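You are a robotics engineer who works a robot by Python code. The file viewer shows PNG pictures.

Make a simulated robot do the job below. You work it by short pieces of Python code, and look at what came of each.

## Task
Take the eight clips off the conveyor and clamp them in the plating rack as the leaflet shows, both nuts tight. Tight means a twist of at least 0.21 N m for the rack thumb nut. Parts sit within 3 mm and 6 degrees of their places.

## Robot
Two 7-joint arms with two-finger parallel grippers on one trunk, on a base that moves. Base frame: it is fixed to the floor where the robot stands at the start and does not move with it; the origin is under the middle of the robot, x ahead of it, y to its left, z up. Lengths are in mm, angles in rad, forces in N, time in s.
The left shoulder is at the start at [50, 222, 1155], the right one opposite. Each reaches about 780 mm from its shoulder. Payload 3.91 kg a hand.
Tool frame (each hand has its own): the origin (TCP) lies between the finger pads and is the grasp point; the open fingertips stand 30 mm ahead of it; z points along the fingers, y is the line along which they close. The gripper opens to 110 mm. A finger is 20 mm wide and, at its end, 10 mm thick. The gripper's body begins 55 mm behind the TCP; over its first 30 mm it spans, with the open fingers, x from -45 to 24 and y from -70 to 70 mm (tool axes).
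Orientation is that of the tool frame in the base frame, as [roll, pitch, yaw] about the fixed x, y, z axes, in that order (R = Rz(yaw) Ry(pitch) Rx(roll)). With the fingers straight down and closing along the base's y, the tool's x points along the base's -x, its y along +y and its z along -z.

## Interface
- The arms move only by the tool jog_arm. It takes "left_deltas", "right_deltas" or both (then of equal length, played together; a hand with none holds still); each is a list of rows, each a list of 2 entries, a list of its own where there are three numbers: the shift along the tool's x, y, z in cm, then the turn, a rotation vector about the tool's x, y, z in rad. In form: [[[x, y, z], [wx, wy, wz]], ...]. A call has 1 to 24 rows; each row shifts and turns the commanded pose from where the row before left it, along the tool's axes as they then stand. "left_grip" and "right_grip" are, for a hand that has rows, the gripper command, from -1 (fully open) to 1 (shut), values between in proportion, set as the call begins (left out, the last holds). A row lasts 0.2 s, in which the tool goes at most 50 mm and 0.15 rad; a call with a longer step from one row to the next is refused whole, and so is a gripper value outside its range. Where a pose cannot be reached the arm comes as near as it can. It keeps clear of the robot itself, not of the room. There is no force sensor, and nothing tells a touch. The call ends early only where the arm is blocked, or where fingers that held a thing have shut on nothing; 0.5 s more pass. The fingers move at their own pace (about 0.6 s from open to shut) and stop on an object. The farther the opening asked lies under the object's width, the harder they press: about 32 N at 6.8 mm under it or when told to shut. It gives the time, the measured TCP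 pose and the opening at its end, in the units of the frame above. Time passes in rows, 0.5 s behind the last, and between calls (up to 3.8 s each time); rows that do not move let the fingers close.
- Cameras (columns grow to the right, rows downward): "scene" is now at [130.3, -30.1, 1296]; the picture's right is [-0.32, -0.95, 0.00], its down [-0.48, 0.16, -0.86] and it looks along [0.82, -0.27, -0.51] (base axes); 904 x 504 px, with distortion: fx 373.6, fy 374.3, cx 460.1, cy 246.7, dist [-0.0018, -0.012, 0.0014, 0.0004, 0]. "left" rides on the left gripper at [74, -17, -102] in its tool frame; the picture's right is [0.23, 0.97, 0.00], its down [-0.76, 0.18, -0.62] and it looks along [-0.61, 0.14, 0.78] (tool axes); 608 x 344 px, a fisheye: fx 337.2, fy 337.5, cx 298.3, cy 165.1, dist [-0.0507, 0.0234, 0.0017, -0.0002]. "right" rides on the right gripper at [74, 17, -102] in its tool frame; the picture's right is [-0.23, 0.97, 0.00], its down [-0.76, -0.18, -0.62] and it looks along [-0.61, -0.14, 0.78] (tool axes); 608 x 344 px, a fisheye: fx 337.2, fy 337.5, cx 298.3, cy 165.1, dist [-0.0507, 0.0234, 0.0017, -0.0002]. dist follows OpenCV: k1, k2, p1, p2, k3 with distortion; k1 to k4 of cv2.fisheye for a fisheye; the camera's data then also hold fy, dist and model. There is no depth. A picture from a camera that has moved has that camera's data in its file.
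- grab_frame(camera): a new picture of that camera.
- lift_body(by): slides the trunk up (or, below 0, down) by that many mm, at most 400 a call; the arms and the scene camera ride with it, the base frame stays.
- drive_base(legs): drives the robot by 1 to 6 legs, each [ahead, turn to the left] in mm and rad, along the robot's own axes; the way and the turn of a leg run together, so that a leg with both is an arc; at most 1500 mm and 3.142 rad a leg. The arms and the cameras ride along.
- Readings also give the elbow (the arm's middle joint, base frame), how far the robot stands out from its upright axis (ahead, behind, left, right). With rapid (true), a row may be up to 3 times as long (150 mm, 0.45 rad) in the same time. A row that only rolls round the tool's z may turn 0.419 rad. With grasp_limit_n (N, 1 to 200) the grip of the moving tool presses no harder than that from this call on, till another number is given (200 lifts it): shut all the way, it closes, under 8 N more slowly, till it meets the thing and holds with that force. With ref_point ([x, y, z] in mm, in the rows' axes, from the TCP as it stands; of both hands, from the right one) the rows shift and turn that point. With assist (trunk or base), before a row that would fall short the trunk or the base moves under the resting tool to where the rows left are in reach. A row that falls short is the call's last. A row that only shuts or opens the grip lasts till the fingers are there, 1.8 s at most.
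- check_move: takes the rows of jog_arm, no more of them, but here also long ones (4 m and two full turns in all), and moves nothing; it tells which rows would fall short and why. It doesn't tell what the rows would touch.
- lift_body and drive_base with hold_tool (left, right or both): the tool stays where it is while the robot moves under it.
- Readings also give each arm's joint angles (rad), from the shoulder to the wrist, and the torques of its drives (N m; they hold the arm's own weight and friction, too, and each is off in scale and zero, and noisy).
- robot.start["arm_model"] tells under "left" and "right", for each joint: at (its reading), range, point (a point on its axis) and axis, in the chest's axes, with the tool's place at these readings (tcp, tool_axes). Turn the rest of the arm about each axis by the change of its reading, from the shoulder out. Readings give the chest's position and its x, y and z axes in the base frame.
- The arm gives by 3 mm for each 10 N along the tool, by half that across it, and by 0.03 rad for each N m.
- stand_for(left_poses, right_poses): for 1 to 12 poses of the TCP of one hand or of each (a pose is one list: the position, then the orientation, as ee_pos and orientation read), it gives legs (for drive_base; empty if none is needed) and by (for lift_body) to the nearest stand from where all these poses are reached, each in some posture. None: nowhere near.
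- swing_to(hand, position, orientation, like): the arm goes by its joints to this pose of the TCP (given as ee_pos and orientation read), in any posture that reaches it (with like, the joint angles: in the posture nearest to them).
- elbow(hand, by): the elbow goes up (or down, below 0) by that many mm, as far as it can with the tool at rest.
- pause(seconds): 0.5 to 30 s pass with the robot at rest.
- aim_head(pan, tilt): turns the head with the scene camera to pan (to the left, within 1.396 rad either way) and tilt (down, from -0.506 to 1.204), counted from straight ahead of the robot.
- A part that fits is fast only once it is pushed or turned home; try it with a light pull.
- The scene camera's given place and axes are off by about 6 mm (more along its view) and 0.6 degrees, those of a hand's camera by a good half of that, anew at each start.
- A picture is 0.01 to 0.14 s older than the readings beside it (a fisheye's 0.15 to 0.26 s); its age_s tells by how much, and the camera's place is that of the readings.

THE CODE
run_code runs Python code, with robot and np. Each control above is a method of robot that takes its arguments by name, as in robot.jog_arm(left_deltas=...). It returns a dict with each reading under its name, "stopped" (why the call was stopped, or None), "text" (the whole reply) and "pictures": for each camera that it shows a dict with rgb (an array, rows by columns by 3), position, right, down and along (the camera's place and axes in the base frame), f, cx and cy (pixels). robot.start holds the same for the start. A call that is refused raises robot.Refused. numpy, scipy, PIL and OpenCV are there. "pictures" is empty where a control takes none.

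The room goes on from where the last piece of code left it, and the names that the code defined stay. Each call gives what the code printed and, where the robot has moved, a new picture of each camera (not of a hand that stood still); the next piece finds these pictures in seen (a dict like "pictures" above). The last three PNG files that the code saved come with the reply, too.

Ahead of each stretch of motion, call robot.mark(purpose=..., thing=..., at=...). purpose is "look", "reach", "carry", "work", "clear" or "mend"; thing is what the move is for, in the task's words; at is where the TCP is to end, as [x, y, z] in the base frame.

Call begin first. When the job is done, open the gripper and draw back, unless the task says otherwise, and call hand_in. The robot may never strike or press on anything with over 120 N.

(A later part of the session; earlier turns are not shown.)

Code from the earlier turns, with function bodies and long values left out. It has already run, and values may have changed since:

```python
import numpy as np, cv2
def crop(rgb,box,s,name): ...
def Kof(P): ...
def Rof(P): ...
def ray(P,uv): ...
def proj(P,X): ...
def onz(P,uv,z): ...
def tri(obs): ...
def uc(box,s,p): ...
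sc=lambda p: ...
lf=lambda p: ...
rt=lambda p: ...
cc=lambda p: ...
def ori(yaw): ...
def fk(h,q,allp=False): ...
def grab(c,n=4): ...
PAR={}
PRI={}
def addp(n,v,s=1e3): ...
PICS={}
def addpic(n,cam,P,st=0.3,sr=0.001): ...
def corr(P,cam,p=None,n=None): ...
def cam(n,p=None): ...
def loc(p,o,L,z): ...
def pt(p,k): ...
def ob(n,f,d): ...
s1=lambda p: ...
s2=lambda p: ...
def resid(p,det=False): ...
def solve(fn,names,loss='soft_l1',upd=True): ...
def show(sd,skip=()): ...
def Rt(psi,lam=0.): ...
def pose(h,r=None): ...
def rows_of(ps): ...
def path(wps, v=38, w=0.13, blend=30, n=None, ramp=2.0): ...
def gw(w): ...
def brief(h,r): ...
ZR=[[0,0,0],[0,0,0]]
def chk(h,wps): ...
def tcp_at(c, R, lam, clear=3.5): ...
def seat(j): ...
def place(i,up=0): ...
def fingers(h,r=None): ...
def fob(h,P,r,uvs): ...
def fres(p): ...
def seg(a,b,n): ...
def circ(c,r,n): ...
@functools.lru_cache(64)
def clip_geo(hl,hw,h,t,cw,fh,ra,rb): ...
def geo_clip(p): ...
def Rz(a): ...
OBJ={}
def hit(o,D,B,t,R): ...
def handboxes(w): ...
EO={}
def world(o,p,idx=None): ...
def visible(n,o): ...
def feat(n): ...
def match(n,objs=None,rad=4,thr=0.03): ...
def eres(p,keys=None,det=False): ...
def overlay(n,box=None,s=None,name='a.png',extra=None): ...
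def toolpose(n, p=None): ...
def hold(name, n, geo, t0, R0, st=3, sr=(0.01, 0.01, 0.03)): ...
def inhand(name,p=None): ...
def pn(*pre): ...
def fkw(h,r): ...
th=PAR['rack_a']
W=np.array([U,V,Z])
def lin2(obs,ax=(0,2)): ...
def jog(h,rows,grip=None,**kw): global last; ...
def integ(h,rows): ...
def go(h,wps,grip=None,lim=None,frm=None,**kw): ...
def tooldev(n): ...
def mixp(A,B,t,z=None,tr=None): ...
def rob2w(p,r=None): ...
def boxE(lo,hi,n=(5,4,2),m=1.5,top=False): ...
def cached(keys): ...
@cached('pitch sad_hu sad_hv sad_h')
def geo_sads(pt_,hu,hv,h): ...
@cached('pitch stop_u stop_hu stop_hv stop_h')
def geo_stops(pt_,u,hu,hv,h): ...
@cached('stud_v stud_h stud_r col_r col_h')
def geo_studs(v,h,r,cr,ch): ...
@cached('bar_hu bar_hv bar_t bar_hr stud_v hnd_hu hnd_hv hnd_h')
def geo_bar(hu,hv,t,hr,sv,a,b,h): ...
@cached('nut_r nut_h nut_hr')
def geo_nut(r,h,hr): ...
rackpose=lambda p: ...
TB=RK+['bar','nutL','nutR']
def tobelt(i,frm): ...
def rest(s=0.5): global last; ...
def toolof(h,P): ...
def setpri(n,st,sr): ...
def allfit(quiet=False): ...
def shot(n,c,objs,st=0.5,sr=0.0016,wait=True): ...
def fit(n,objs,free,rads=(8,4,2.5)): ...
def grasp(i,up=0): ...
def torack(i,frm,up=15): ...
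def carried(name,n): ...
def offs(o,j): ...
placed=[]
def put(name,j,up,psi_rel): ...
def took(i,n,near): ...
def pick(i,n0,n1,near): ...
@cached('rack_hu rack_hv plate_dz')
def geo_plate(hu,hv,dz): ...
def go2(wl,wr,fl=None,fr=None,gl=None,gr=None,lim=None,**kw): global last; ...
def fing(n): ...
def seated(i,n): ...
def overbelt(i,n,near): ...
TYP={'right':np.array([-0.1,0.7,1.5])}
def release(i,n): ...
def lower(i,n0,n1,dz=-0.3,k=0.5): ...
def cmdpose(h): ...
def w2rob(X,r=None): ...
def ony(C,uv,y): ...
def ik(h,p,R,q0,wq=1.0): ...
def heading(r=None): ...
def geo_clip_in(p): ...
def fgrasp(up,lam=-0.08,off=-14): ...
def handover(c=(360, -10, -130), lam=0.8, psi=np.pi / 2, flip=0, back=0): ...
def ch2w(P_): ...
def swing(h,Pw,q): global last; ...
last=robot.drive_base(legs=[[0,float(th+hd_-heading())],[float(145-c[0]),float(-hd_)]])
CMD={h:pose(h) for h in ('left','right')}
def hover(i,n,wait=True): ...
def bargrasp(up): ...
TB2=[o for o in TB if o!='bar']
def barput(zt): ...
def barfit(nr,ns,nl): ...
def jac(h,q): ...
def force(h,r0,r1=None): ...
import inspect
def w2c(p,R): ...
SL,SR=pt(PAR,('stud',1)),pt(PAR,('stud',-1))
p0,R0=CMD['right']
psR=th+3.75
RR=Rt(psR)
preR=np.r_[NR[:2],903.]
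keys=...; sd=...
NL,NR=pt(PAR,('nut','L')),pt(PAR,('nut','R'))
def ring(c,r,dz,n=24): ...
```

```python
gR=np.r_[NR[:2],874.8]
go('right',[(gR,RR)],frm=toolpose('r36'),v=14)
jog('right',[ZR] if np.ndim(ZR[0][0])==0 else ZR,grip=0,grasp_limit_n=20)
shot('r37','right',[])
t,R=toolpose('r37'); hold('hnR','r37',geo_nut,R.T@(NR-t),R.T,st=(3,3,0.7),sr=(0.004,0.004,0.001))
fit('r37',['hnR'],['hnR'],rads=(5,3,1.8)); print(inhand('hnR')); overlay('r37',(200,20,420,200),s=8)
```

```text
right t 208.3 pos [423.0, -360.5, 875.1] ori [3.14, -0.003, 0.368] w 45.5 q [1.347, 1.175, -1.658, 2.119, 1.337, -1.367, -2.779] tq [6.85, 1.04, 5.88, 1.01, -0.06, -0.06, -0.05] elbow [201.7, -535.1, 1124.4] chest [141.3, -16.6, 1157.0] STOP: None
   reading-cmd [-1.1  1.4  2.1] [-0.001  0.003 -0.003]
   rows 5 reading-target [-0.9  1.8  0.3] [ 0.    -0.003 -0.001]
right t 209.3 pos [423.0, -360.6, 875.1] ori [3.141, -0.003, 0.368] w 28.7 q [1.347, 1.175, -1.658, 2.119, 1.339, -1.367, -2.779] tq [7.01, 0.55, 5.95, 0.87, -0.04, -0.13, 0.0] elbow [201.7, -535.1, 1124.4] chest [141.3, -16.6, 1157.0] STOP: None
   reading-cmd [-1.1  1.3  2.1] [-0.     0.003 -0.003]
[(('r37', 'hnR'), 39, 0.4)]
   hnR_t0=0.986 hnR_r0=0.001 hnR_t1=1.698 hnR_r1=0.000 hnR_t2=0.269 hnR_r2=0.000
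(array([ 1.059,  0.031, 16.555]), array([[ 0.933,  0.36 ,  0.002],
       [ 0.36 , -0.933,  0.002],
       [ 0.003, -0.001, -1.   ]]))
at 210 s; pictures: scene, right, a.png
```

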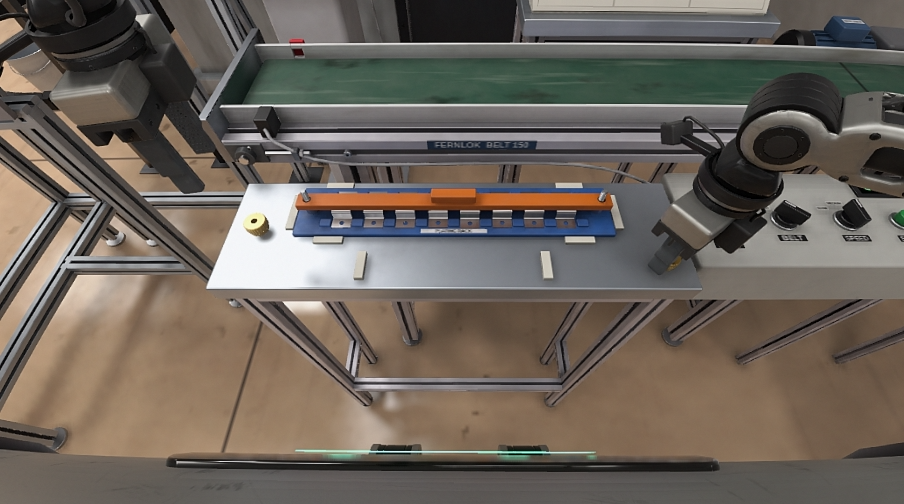

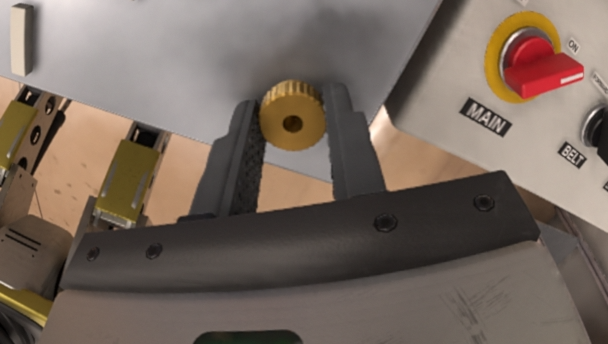

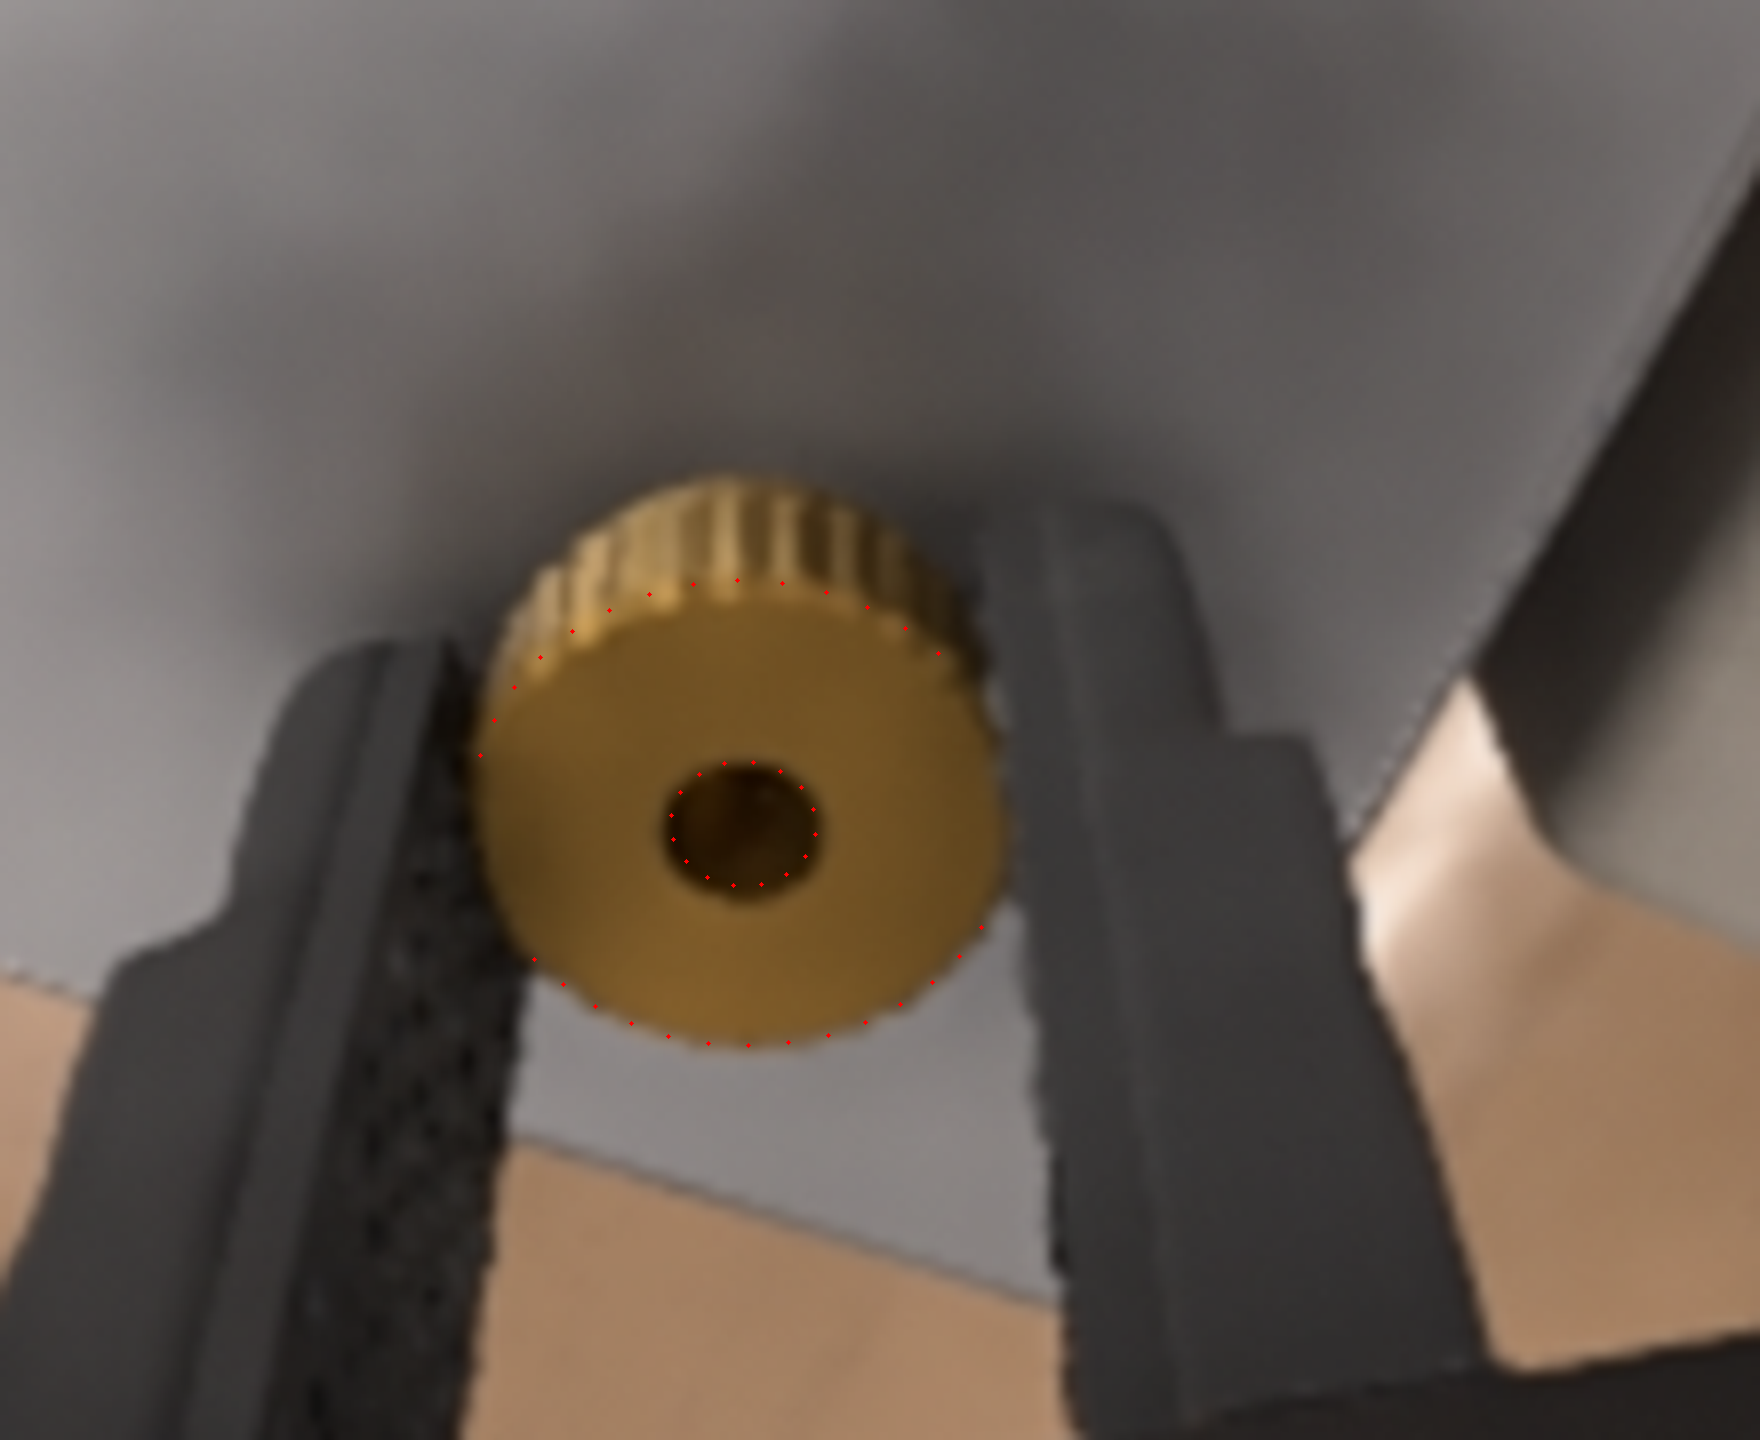

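```python
robot.mark(purpose='carry',thing='right thumb nut',at=[SR[0],SR[1],920.])
t,R=toolpose('r37'); hov=np.r_[SR[:2],934.]-20*RR[:,0]
go('right',[(t+[0,0,30],RR),(np.r_[(t*0.6+hov*0.4)[:2],936],RR),(hov,RR)],frm=(t,RR),v=30,blend=18)
shot('r38','right',['plate','bar','studs','stops','sads']+placed); o=carried('hnR','r38')
fit('r38',['plate','bar','studs']+placed,['r38'],rads=(4,2.5,1.8)); tooldev('r38'); overlay('r38',(130,0,470,200))
g=geo_nut(PAR); print(len(g),[np.shape(x) for x in g], g[2]); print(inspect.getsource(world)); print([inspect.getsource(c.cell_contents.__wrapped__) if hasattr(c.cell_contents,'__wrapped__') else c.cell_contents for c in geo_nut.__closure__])
```

```text
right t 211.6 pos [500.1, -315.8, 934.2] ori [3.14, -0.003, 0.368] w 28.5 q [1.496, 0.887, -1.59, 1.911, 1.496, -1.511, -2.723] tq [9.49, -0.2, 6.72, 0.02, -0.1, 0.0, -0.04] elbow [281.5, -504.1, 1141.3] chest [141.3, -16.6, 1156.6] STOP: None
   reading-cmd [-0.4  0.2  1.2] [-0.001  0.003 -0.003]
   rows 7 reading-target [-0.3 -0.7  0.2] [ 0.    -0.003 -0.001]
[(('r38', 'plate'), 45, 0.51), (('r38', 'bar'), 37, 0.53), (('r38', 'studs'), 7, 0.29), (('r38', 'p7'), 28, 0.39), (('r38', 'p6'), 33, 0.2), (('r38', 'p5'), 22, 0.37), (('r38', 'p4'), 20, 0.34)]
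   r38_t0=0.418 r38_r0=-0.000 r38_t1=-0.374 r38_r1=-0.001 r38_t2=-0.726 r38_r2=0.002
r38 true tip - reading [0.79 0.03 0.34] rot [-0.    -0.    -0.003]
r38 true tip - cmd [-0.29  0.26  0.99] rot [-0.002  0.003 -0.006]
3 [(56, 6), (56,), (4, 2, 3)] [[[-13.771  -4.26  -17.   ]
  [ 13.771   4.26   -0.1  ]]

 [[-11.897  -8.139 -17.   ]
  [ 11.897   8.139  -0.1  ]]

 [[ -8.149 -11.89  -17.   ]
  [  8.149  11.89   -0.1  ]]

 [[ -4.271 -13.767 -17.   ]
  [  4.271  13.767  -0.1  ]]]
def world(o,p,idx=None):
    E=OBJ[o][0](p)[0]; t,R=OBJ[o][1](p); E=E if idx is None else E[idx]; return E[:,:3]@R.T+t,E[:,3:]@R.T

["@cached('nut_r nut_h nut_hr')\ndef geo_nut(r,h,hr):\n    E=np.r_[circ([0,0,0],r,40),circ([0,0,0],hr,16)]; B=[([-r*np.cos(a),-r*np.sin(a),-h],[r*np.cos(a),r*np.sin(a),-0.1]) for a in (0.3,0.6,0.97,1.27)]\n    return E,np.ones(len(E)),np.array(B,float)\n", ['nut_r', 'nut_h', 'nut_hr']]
at 212 s; pictures: scene, right, a.png
```

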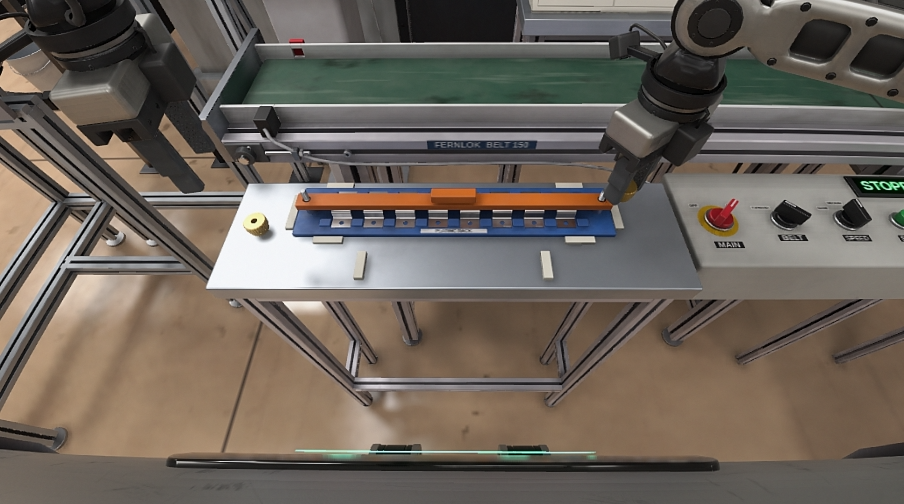

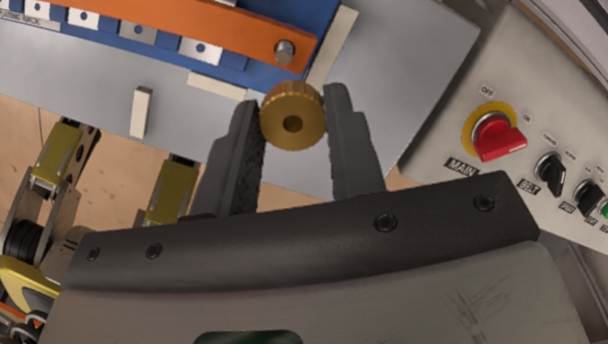

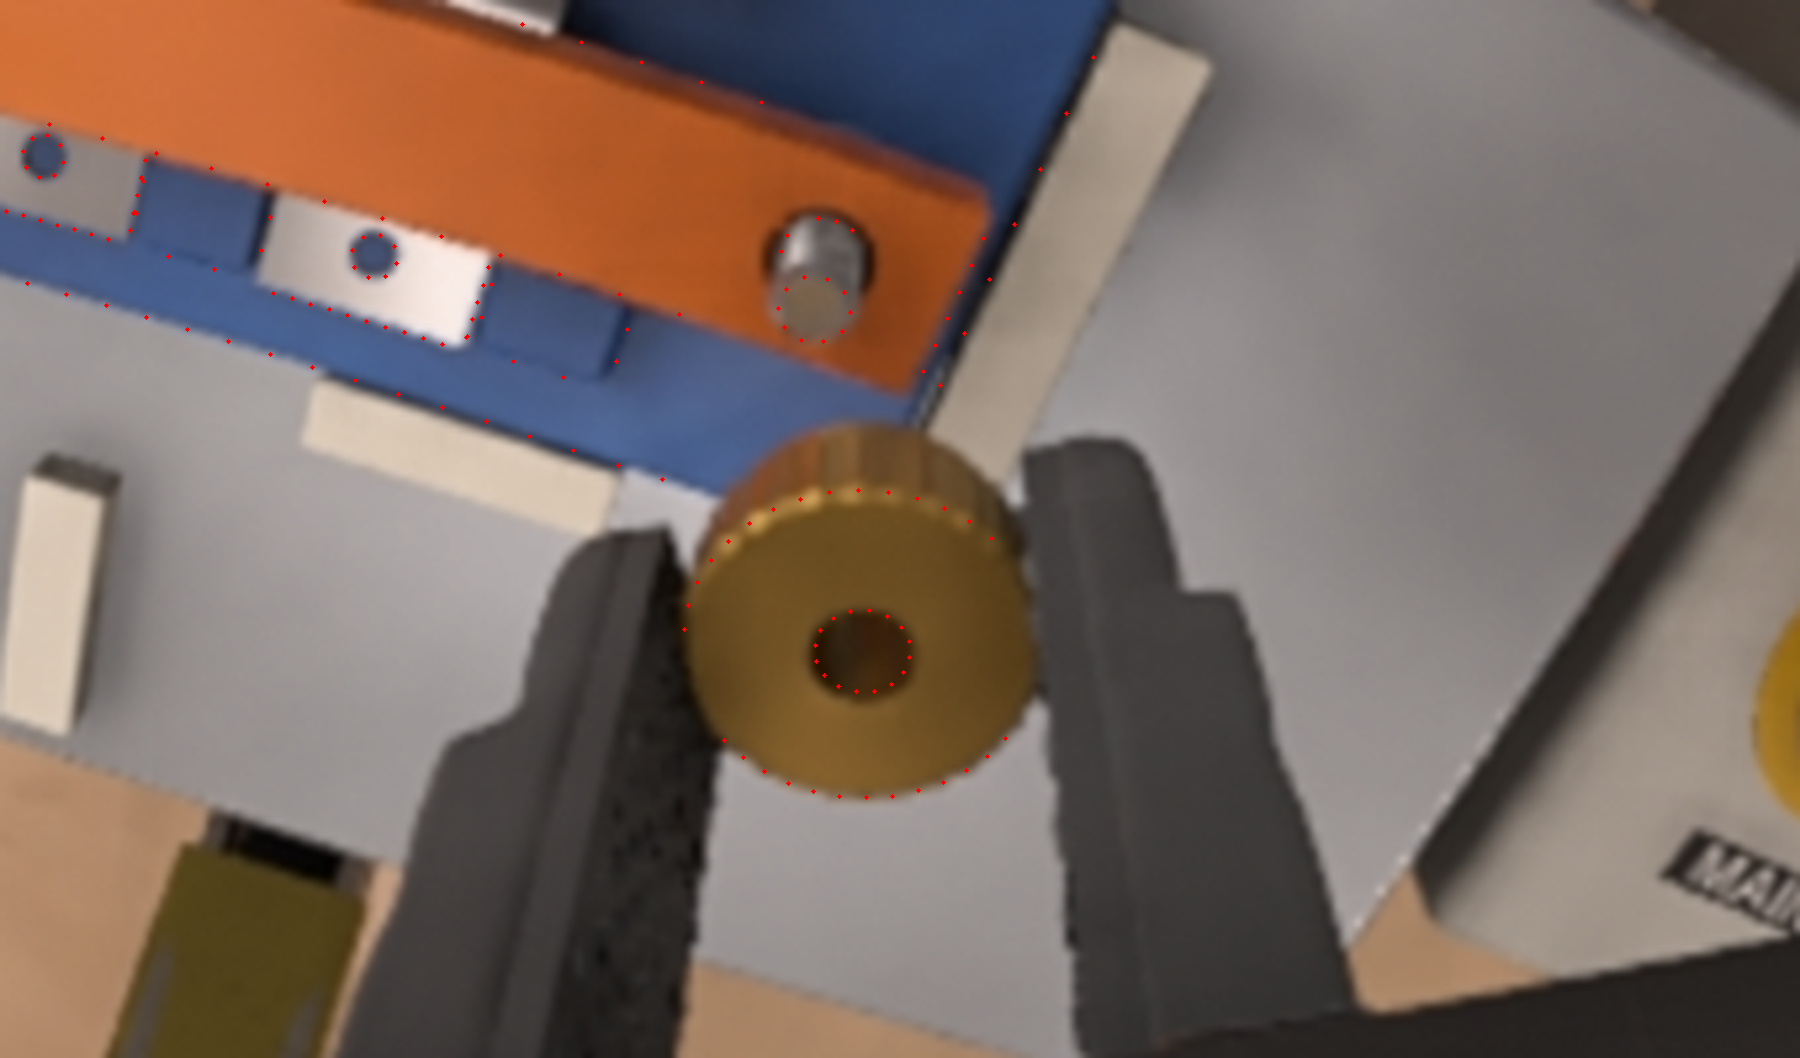

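```python
_E=circ([0,0,0],4.15,40); _G=(_E,np.ones(len(_E)),np.array([([-14.4*np.cos(a),-14.4*np.sin(a),-16],[14.4*np.cos(a),14.4*np.sin(a),-0.1]) for a in (0.3,0.6,0.97,1.27)],float))
geo_hole=lambda p:_G
OBJ['hnR']=(geo_hole,OBJ['hnR'][1]); EO.pop(('r37','hnR'),None); o=carried('hnR','r38')
PRI['hnR_t2']=(0.,0.3)
fit('r38',[o],['hnR'],rads=(3,1.8)); print(inhand('hnR'))
def nutoff(name,n,S):
    t,R=OBJ[name+'@'+n][1](PAR); b=t-16*R[:,2]; print('nut bottom - stud top',(W@(b-S)).round(2),'tilt',(W@R[:,2])[:2],'in hand',inhand(name)[0].round(2)); return b-S
nutoff('hnR','r38',SR)
a=inhand('hnR')[0]; tgt=SR+[0,0,16+3.]-RR@a; print(tgt)
go('right',[(tgt+[0,0,4],RR),(tgt,RR)],frm=toolpose('r38'),v=12,blend=3)
RO=['plate','bar','stops','sads']+placed
shot('r39','right',RO); o=carried('hnR','r39')
fit('r39',['plate','bar']+placed,['r39'],rads=(4,2.5,1.8)); tooldev('r39'); fit('r39',[o],['hnR'],rads=(3,1.8)); nutoff('hnR','r39',SR); overlay('r39',(30,0,470,200))
```

```text
[(('r38', 'hnR@r38'), 40, 0.16)]
   hnR_t0=0.357 hnR_r0=-0.000 hnR_t1=1.597 hnR_r1=0.000 hnR_t2=0.060 hnR_r2=0.000
(array([ 0.435, -0.101, 16.763]), array([[ 0.933,  0.36 ,  0.003],
       [ 0.36 , -0.933,  0.001],
       [ 0.003, -0.   , -1.   ]]))
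nut bottom - stud top [-16.1  -11.67  13.04] tilt [0.    0.001] in hand [ 0.43 -0.1  16.76]
[ 518.809 -308.218  923.9  ]
right t 213.2 pos [517.3, -308.1, 923.2] ori [3.139, -0.004, 0.377] w 28.5 q [1.477, 0.824, -1.595, 1.838, 1.48, -1.496, -2.74] tq [10.09, -0.95, 6.86, 0.16, -0.07, 0.01, -0.03] elbow [299.6, -494.6, 1132.4] chest [141.2, -16.7, 1156.6] STOP: None
   reading-cmd [-1.7 -0.   0.2] [-0.002 -0.002  0.002]
   rows 4 reading-target [-1.5 -0.2 -0.7] [ 0.    -0.005  0.008]
[(('r39', 'plate'), 36, 0.41), (('r39', 'bar'), 48, 0.5), (('r39', 'p7'), 52, 0.3), (('r39', 'p6'), 33, 0.26), (('r39', 'p5'), 19, 0.23), (('r39', 'p4'), 19, 0.41)]
   r39_t0=-0.663 r39_r0=-0.001 r39_t1=-0.305 r39_r1=-0.001 r39_t2=-0.191 r39_r2=0.002
r39 true tip - reading [-0.09  0.79  0.04] rot [-0.001  0.001 -0.002]
r39 true tip - cmd [-1.49  0.34  0.55] rot [-0.002  0.002 -0.002]
[(('r39', 'hnR@r39'), 40, 0.06)]
   hnR_t0=0.312 hnR_r0=-0.000 hnR_t1=1.608 hnR_r1=0.000 hnR_t2=-0.008 hnR_r2=0.000
nut bottom - stud top [-1.32  0.2   2.57] tilt [0.002 0.   ] in hand [ 0.4  -0.13 16.83]
at 214 s; pictures: scene, right, a.png
```

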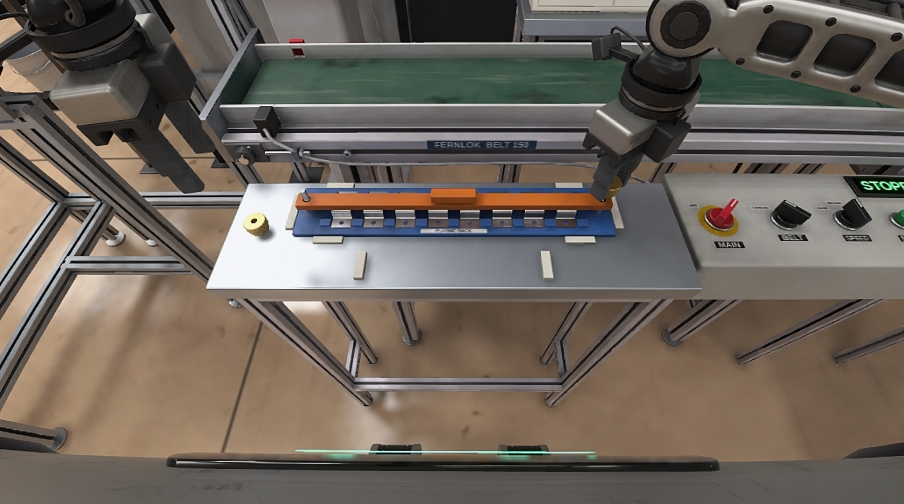

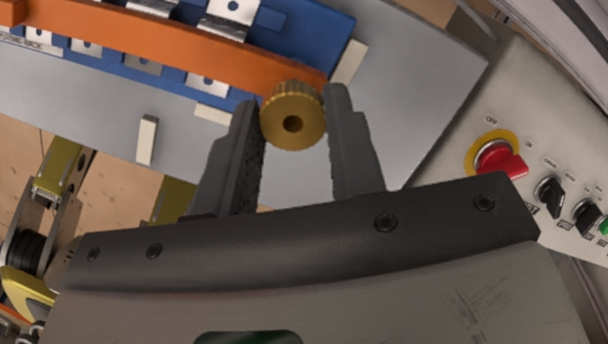

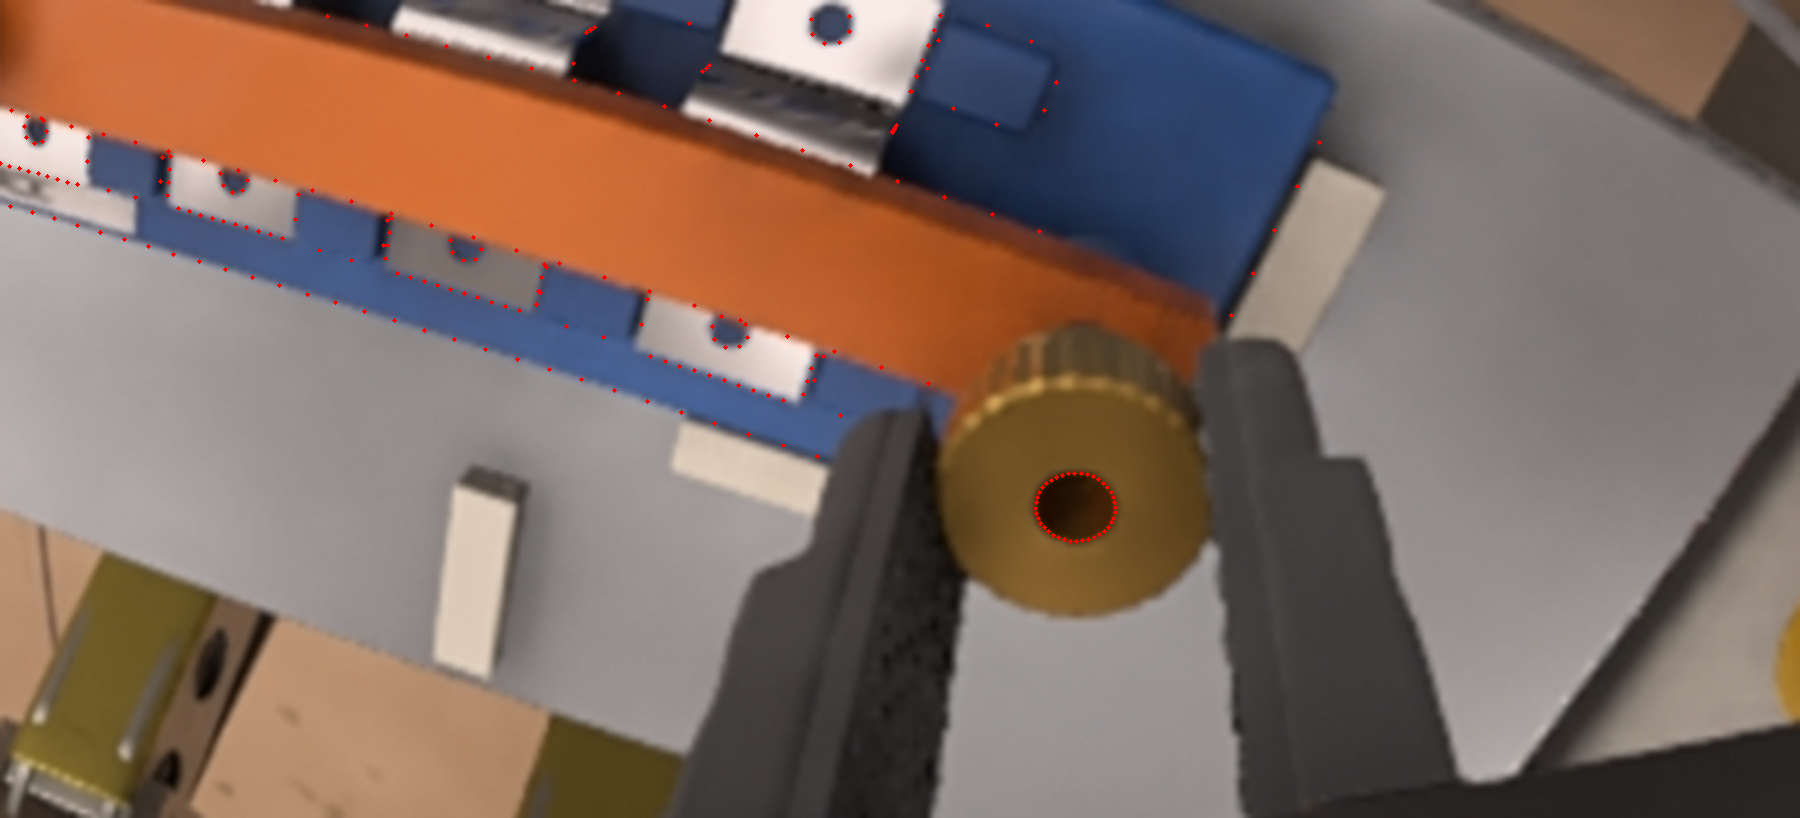

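```python
def nshot(n,h,name,S,wait=True,show=True):
    shot(n,h,RO,wait=wait); o=carried(name,n)
    fit(n,['plate','bar']+placed,[n],rads=(4,2.5,1.8)); tooldev(n); fit(n,[o],[name],rads=(4,2.5,1.8)); d=nutoff(name,n,S)
    if show: overlay(n,(130,0,470,200))
    return d
def wrows(h,ds):
    R=CMD[h][1]; return [[list(map(float,R.T@W.T@np.array(d,float)/10)),[0.,0.,0.]] for d in ds]
free0=dict(last)
jog('right',wrows('right',[(0.9,-0.2,-0.7),(0.3,0,-1.3),(0,0,-1.8),(0,0,-1.8)]))
nshot('r40','right','hnR',SR); print(force('right',free0))
```

```text
right t 214.8 pos [519.9, -308.9, 918.9] ori [3.141, -0.003, 0.375] w 28.5 q [1.464, 0.819, -1.599, 1.826, 1.471, -1.487, -2.745] tq [10.19, -0.64, 6.77, 0.27, -0.08, -0.01, 0.05] elbow [300.6, -495.0, 1133.2] chest [141.3, -16.6, 1156.6] STOP: None
   reading-cmd [-0.1 -0.   1.5] [-0.001  0.    -0.   ]
[(('r40', 'plate'), 33, 0.42), (('r40', 'bar'), 47, 0.52), (('r40', 'p7'), 54, 0.32), (('r40', 'p6'), 32, 0.27), (('r40', 'p5'), 21, 0.16), (('r40', 'p4'), 16, 0.39)]
   r40_t0=-0.868 r40_r0=-0.002 r40_t1=-0.130 r40_r1=-0.000 r40_t2=0.488 r40_r2=0.002
r40 true tip - reading [-0.73  0.62 -0.33] rot [-0.002  0.001 -0.001]
r40 true tip - cmd [-0.98  0.51  0.79] rot [-0.004  0.002 -0.002]
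[(('r40', 'hnR@r40'), 40, 0.08)]
   hnR_t0=0.322 hnR_r0=-0.000 hnR_t1=1.619 hnR_r1=0.000 hnR_t2=0.016 hnR_r2=-0.000
nut bottom - stud top [ 0.4   0.18 -2.77] tilt [0.002 0.002] in hand [ 0.41 -0.13 16.81]
[ 1.087  0.512 -1.342]
at 215 s; pictures: scene, right, a.png
```

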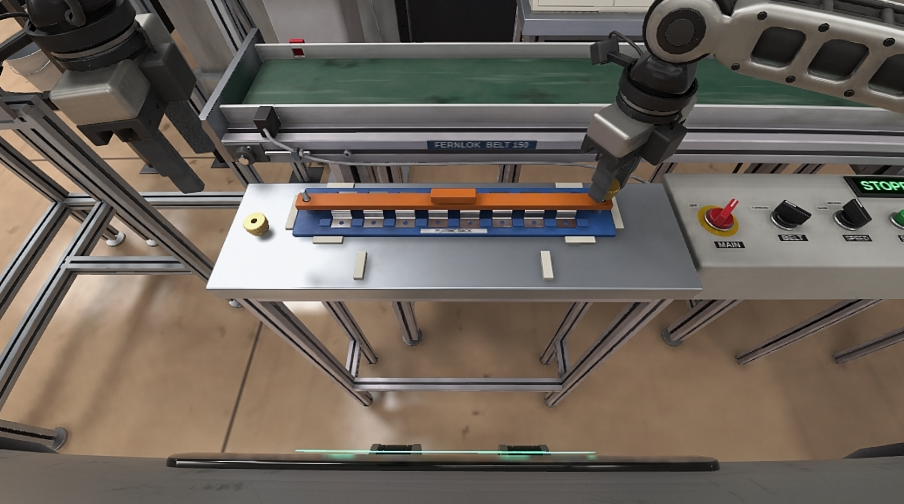

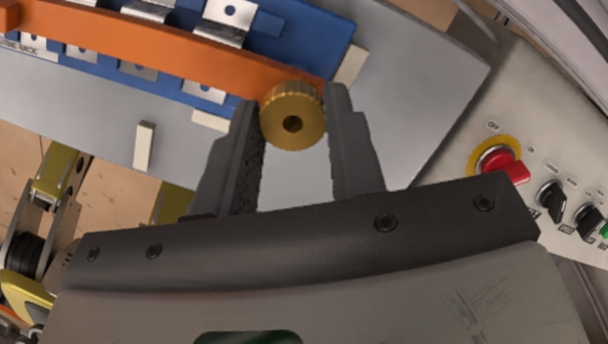

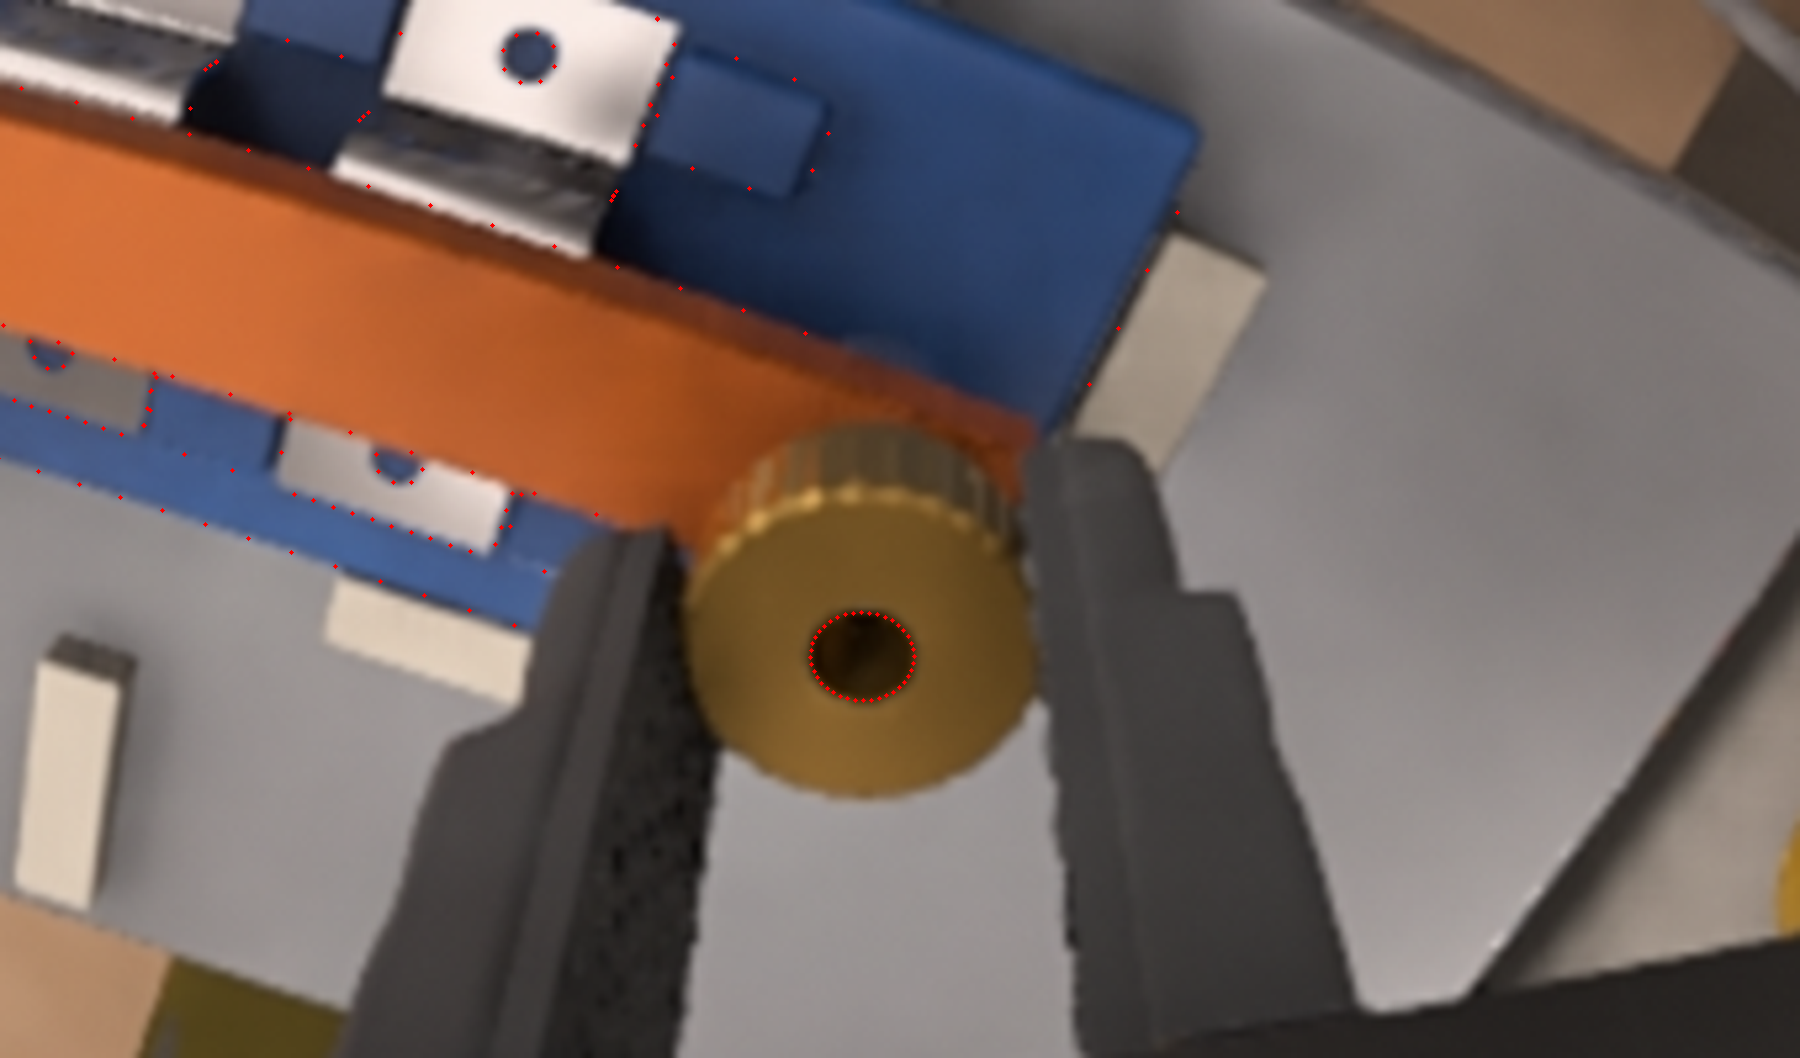

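```python
free0=dict(last)
jog('right',wrows('right',[(-0.2,-0.1,-2),(0,0,-2)]))
nshot('r41','right','hnR',SR); print(force('right',free0))
```

```text
right t 216.1 pos [517.9, -309.7, 912.7] ori [3.141, -0.004, 0.375] w 28.5 q [1.457, 0.82, -1.602, 1.826, 1.463, -1.478, -2.745] tq [10.14, -0.76, 6.73, 0.2, -0.02, -0.01, -0.04] elbow [300.8, -496.0, 1131.9] chest [141.4, -16.6, 1156.6] STOP: None
   reading-cmd [-1.7 -1.2 -0.7] [-0. -0. -0.]
[(('r41', 'plate'), 32, 0.44), (('r41', 'bar'), 39, 0.57), (('r41', 'p7'), 54, 0.32), (('r41', 'p6'), 32, 0.25), (('r41', 'p5'), 20, 0.16), (('r41', 'p4'), 16, 0.39)]
   r41_t0=-1.171 r41_r0=-0.002 r41_t1=-0.112 r41_r1=-0.002 r41_t2=-0.546 r41_r2=0.001
r41 true tip - reading [-0.34  1.42  0.48] rot [ 0.     0.002 -0.002]
r41 true tip - cmd [-1.35  0.12  0.18] rot [-0.002  0.003 -0.003]
[(('r41', 'hnR@r41'), 40, 0.14)]
   hnR_t0=0.241 hnR_r0=-0.000 hnR_t1=1.523 hnR_r1=0.000 hnR_t2=-0.011 hnR_r2=0.000
nut bottom - stud top [-0.23 -0.42 -7.4 ] tilt [0.002 0.   ] in hand [ 0.3  -0.07 16.83]
[ 0.191 -0.471  0.99 ]
at 217 s; pictures: scene, right, a.png
```

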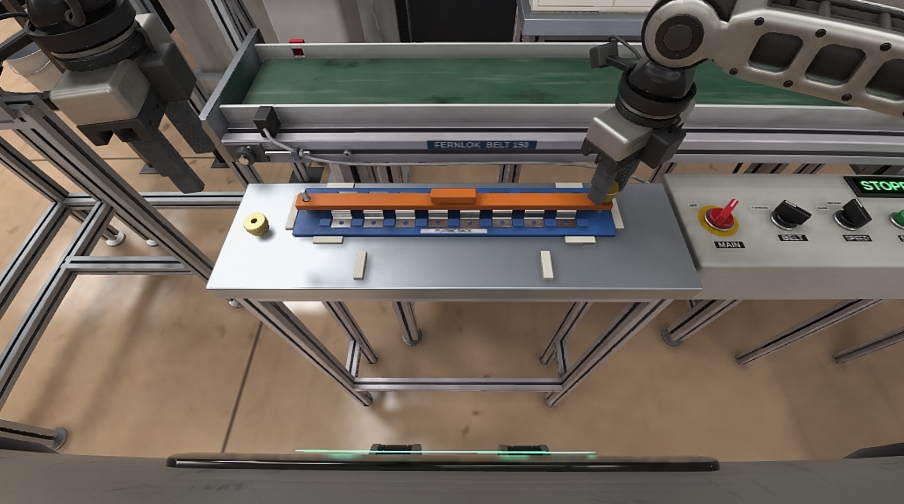

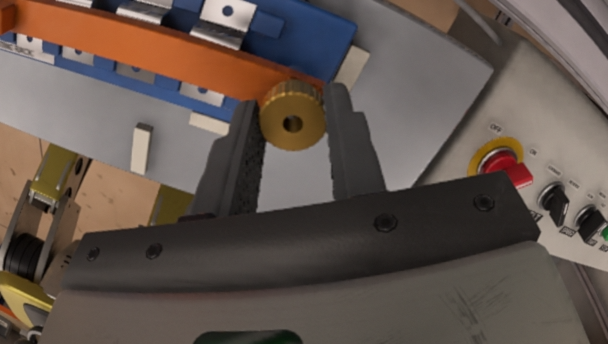

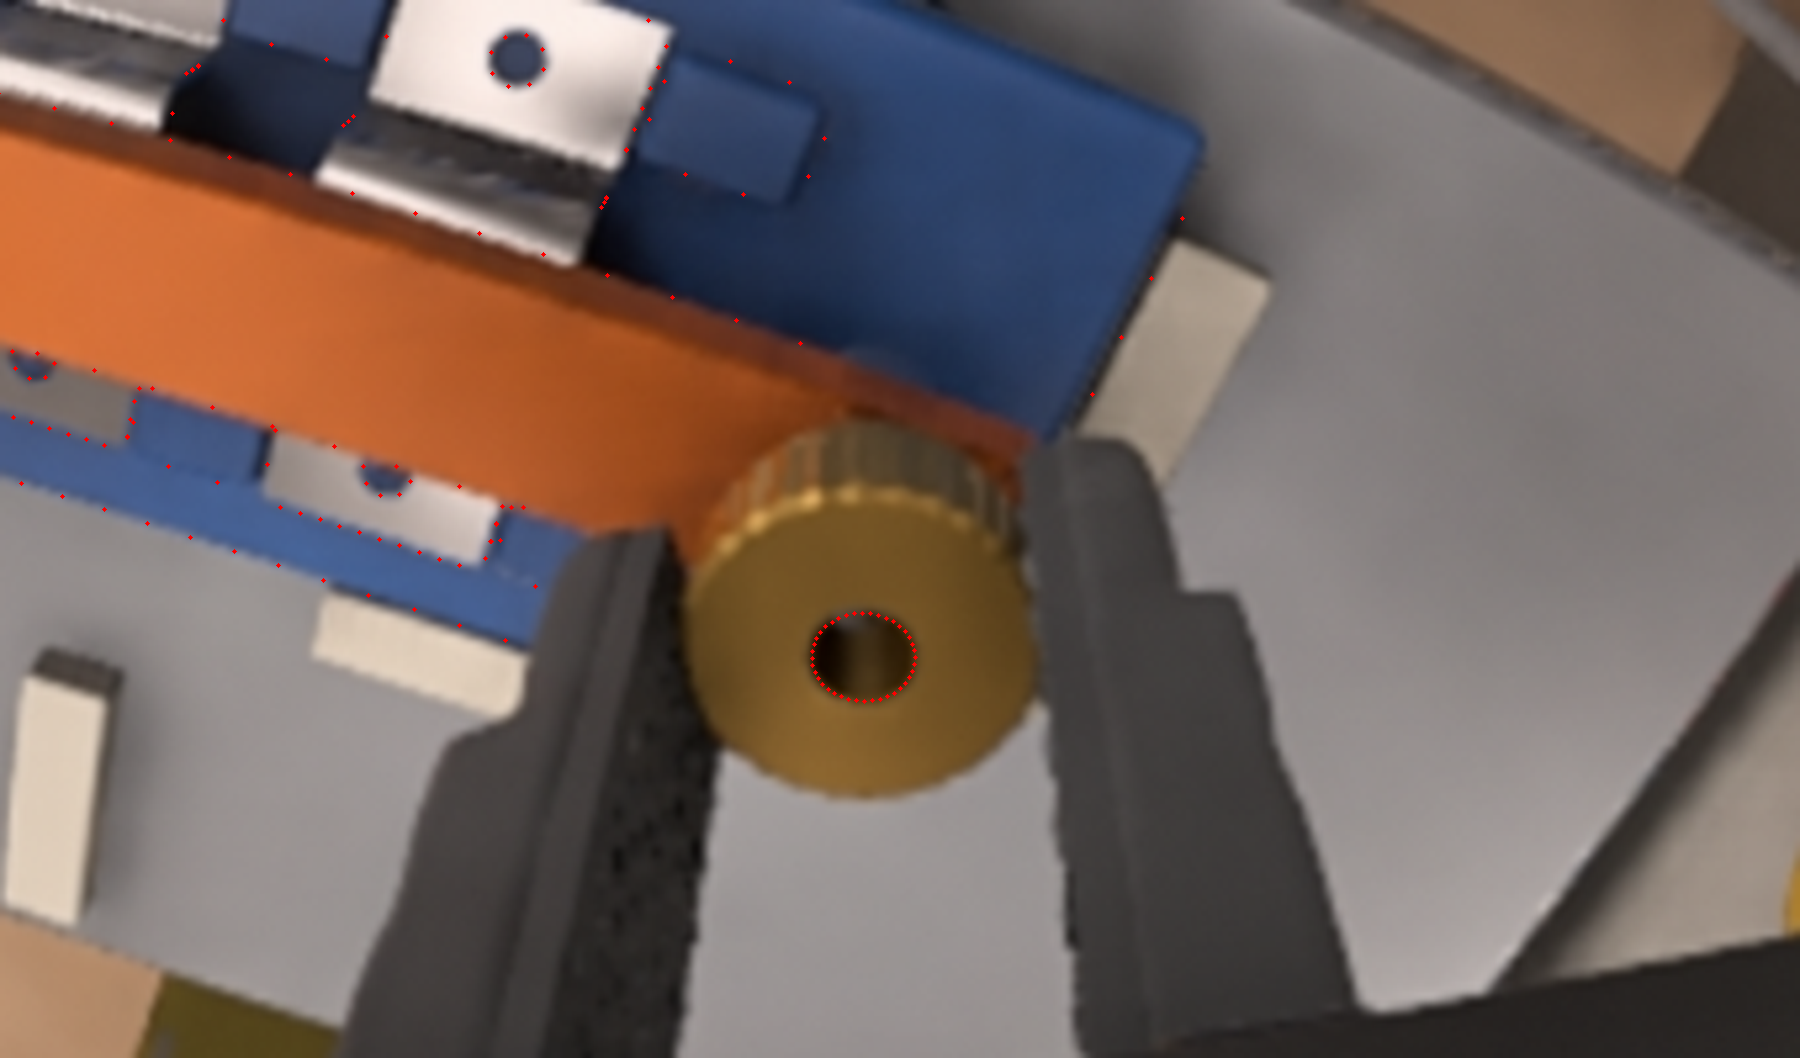

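```python
jog('right',wrows('right',[(0.1,0.1,-2),(0,0,-2)]))
nshot('r42','right','hnR',SR); print(force('right',free0))
```

```text
right t 217.4 pos [518.5, -307.5, 911.2] ori [3.141, -0.004, 0.377] w 28.5 q [1.452, 0.819, -1.604, 1.824, 1.459, -1.473, -2.745] tq [9.21, -0.87, 6.26, 0.21, -0.29, -0.01, 0.1] elbow [298.7, -494.3, 1128.0] chest [141.1, -16.5, 1156.7] STOP: None
   reading-cmd [-1.7  1.   1.8] [-0.    -0.     0.002]
[(('r42', 'plate'), 31, 0.42), (('r42', 'bar'), 40, 0.57), (('r42', 'p7'), 54, 0.22), (('r42', 'p6'), 32, 0.32), (('r42', 'p5'), 20, 0.15), (('r42', 'p4'), 15, 0.46)]
   r42_t0=-0.076 r42_r0=-0.002 r42_t1=-0.376 r42_r1=-0.001 r42_t2=-0.337 r42_r2=0.003
r42 true tip - reading [0.24 0.22 0.14] rot [-0.002  0.001 -0.003]
r42 true tip - cmd [-1.69  0.54  2.08] rot [-0.003  0.001 -0.002]
[(('r42', 'hnR@r42'), 40, 0.17)]
   hnR_t0=0.416 hnR_r0=-0.000 hnR_t1=1.586 hnR_r1=-0.000 hnR_t2=-0.011 hnR_r2=-0.000
nut bottom - stud top [-0.31  0.2  -9.5 ] tilt [0.    0.001] in hand [ 0.49 -0.07 16.83]
[-0.548 -0.389  3.373]
at 218 s; pictures: scene, a.png
```

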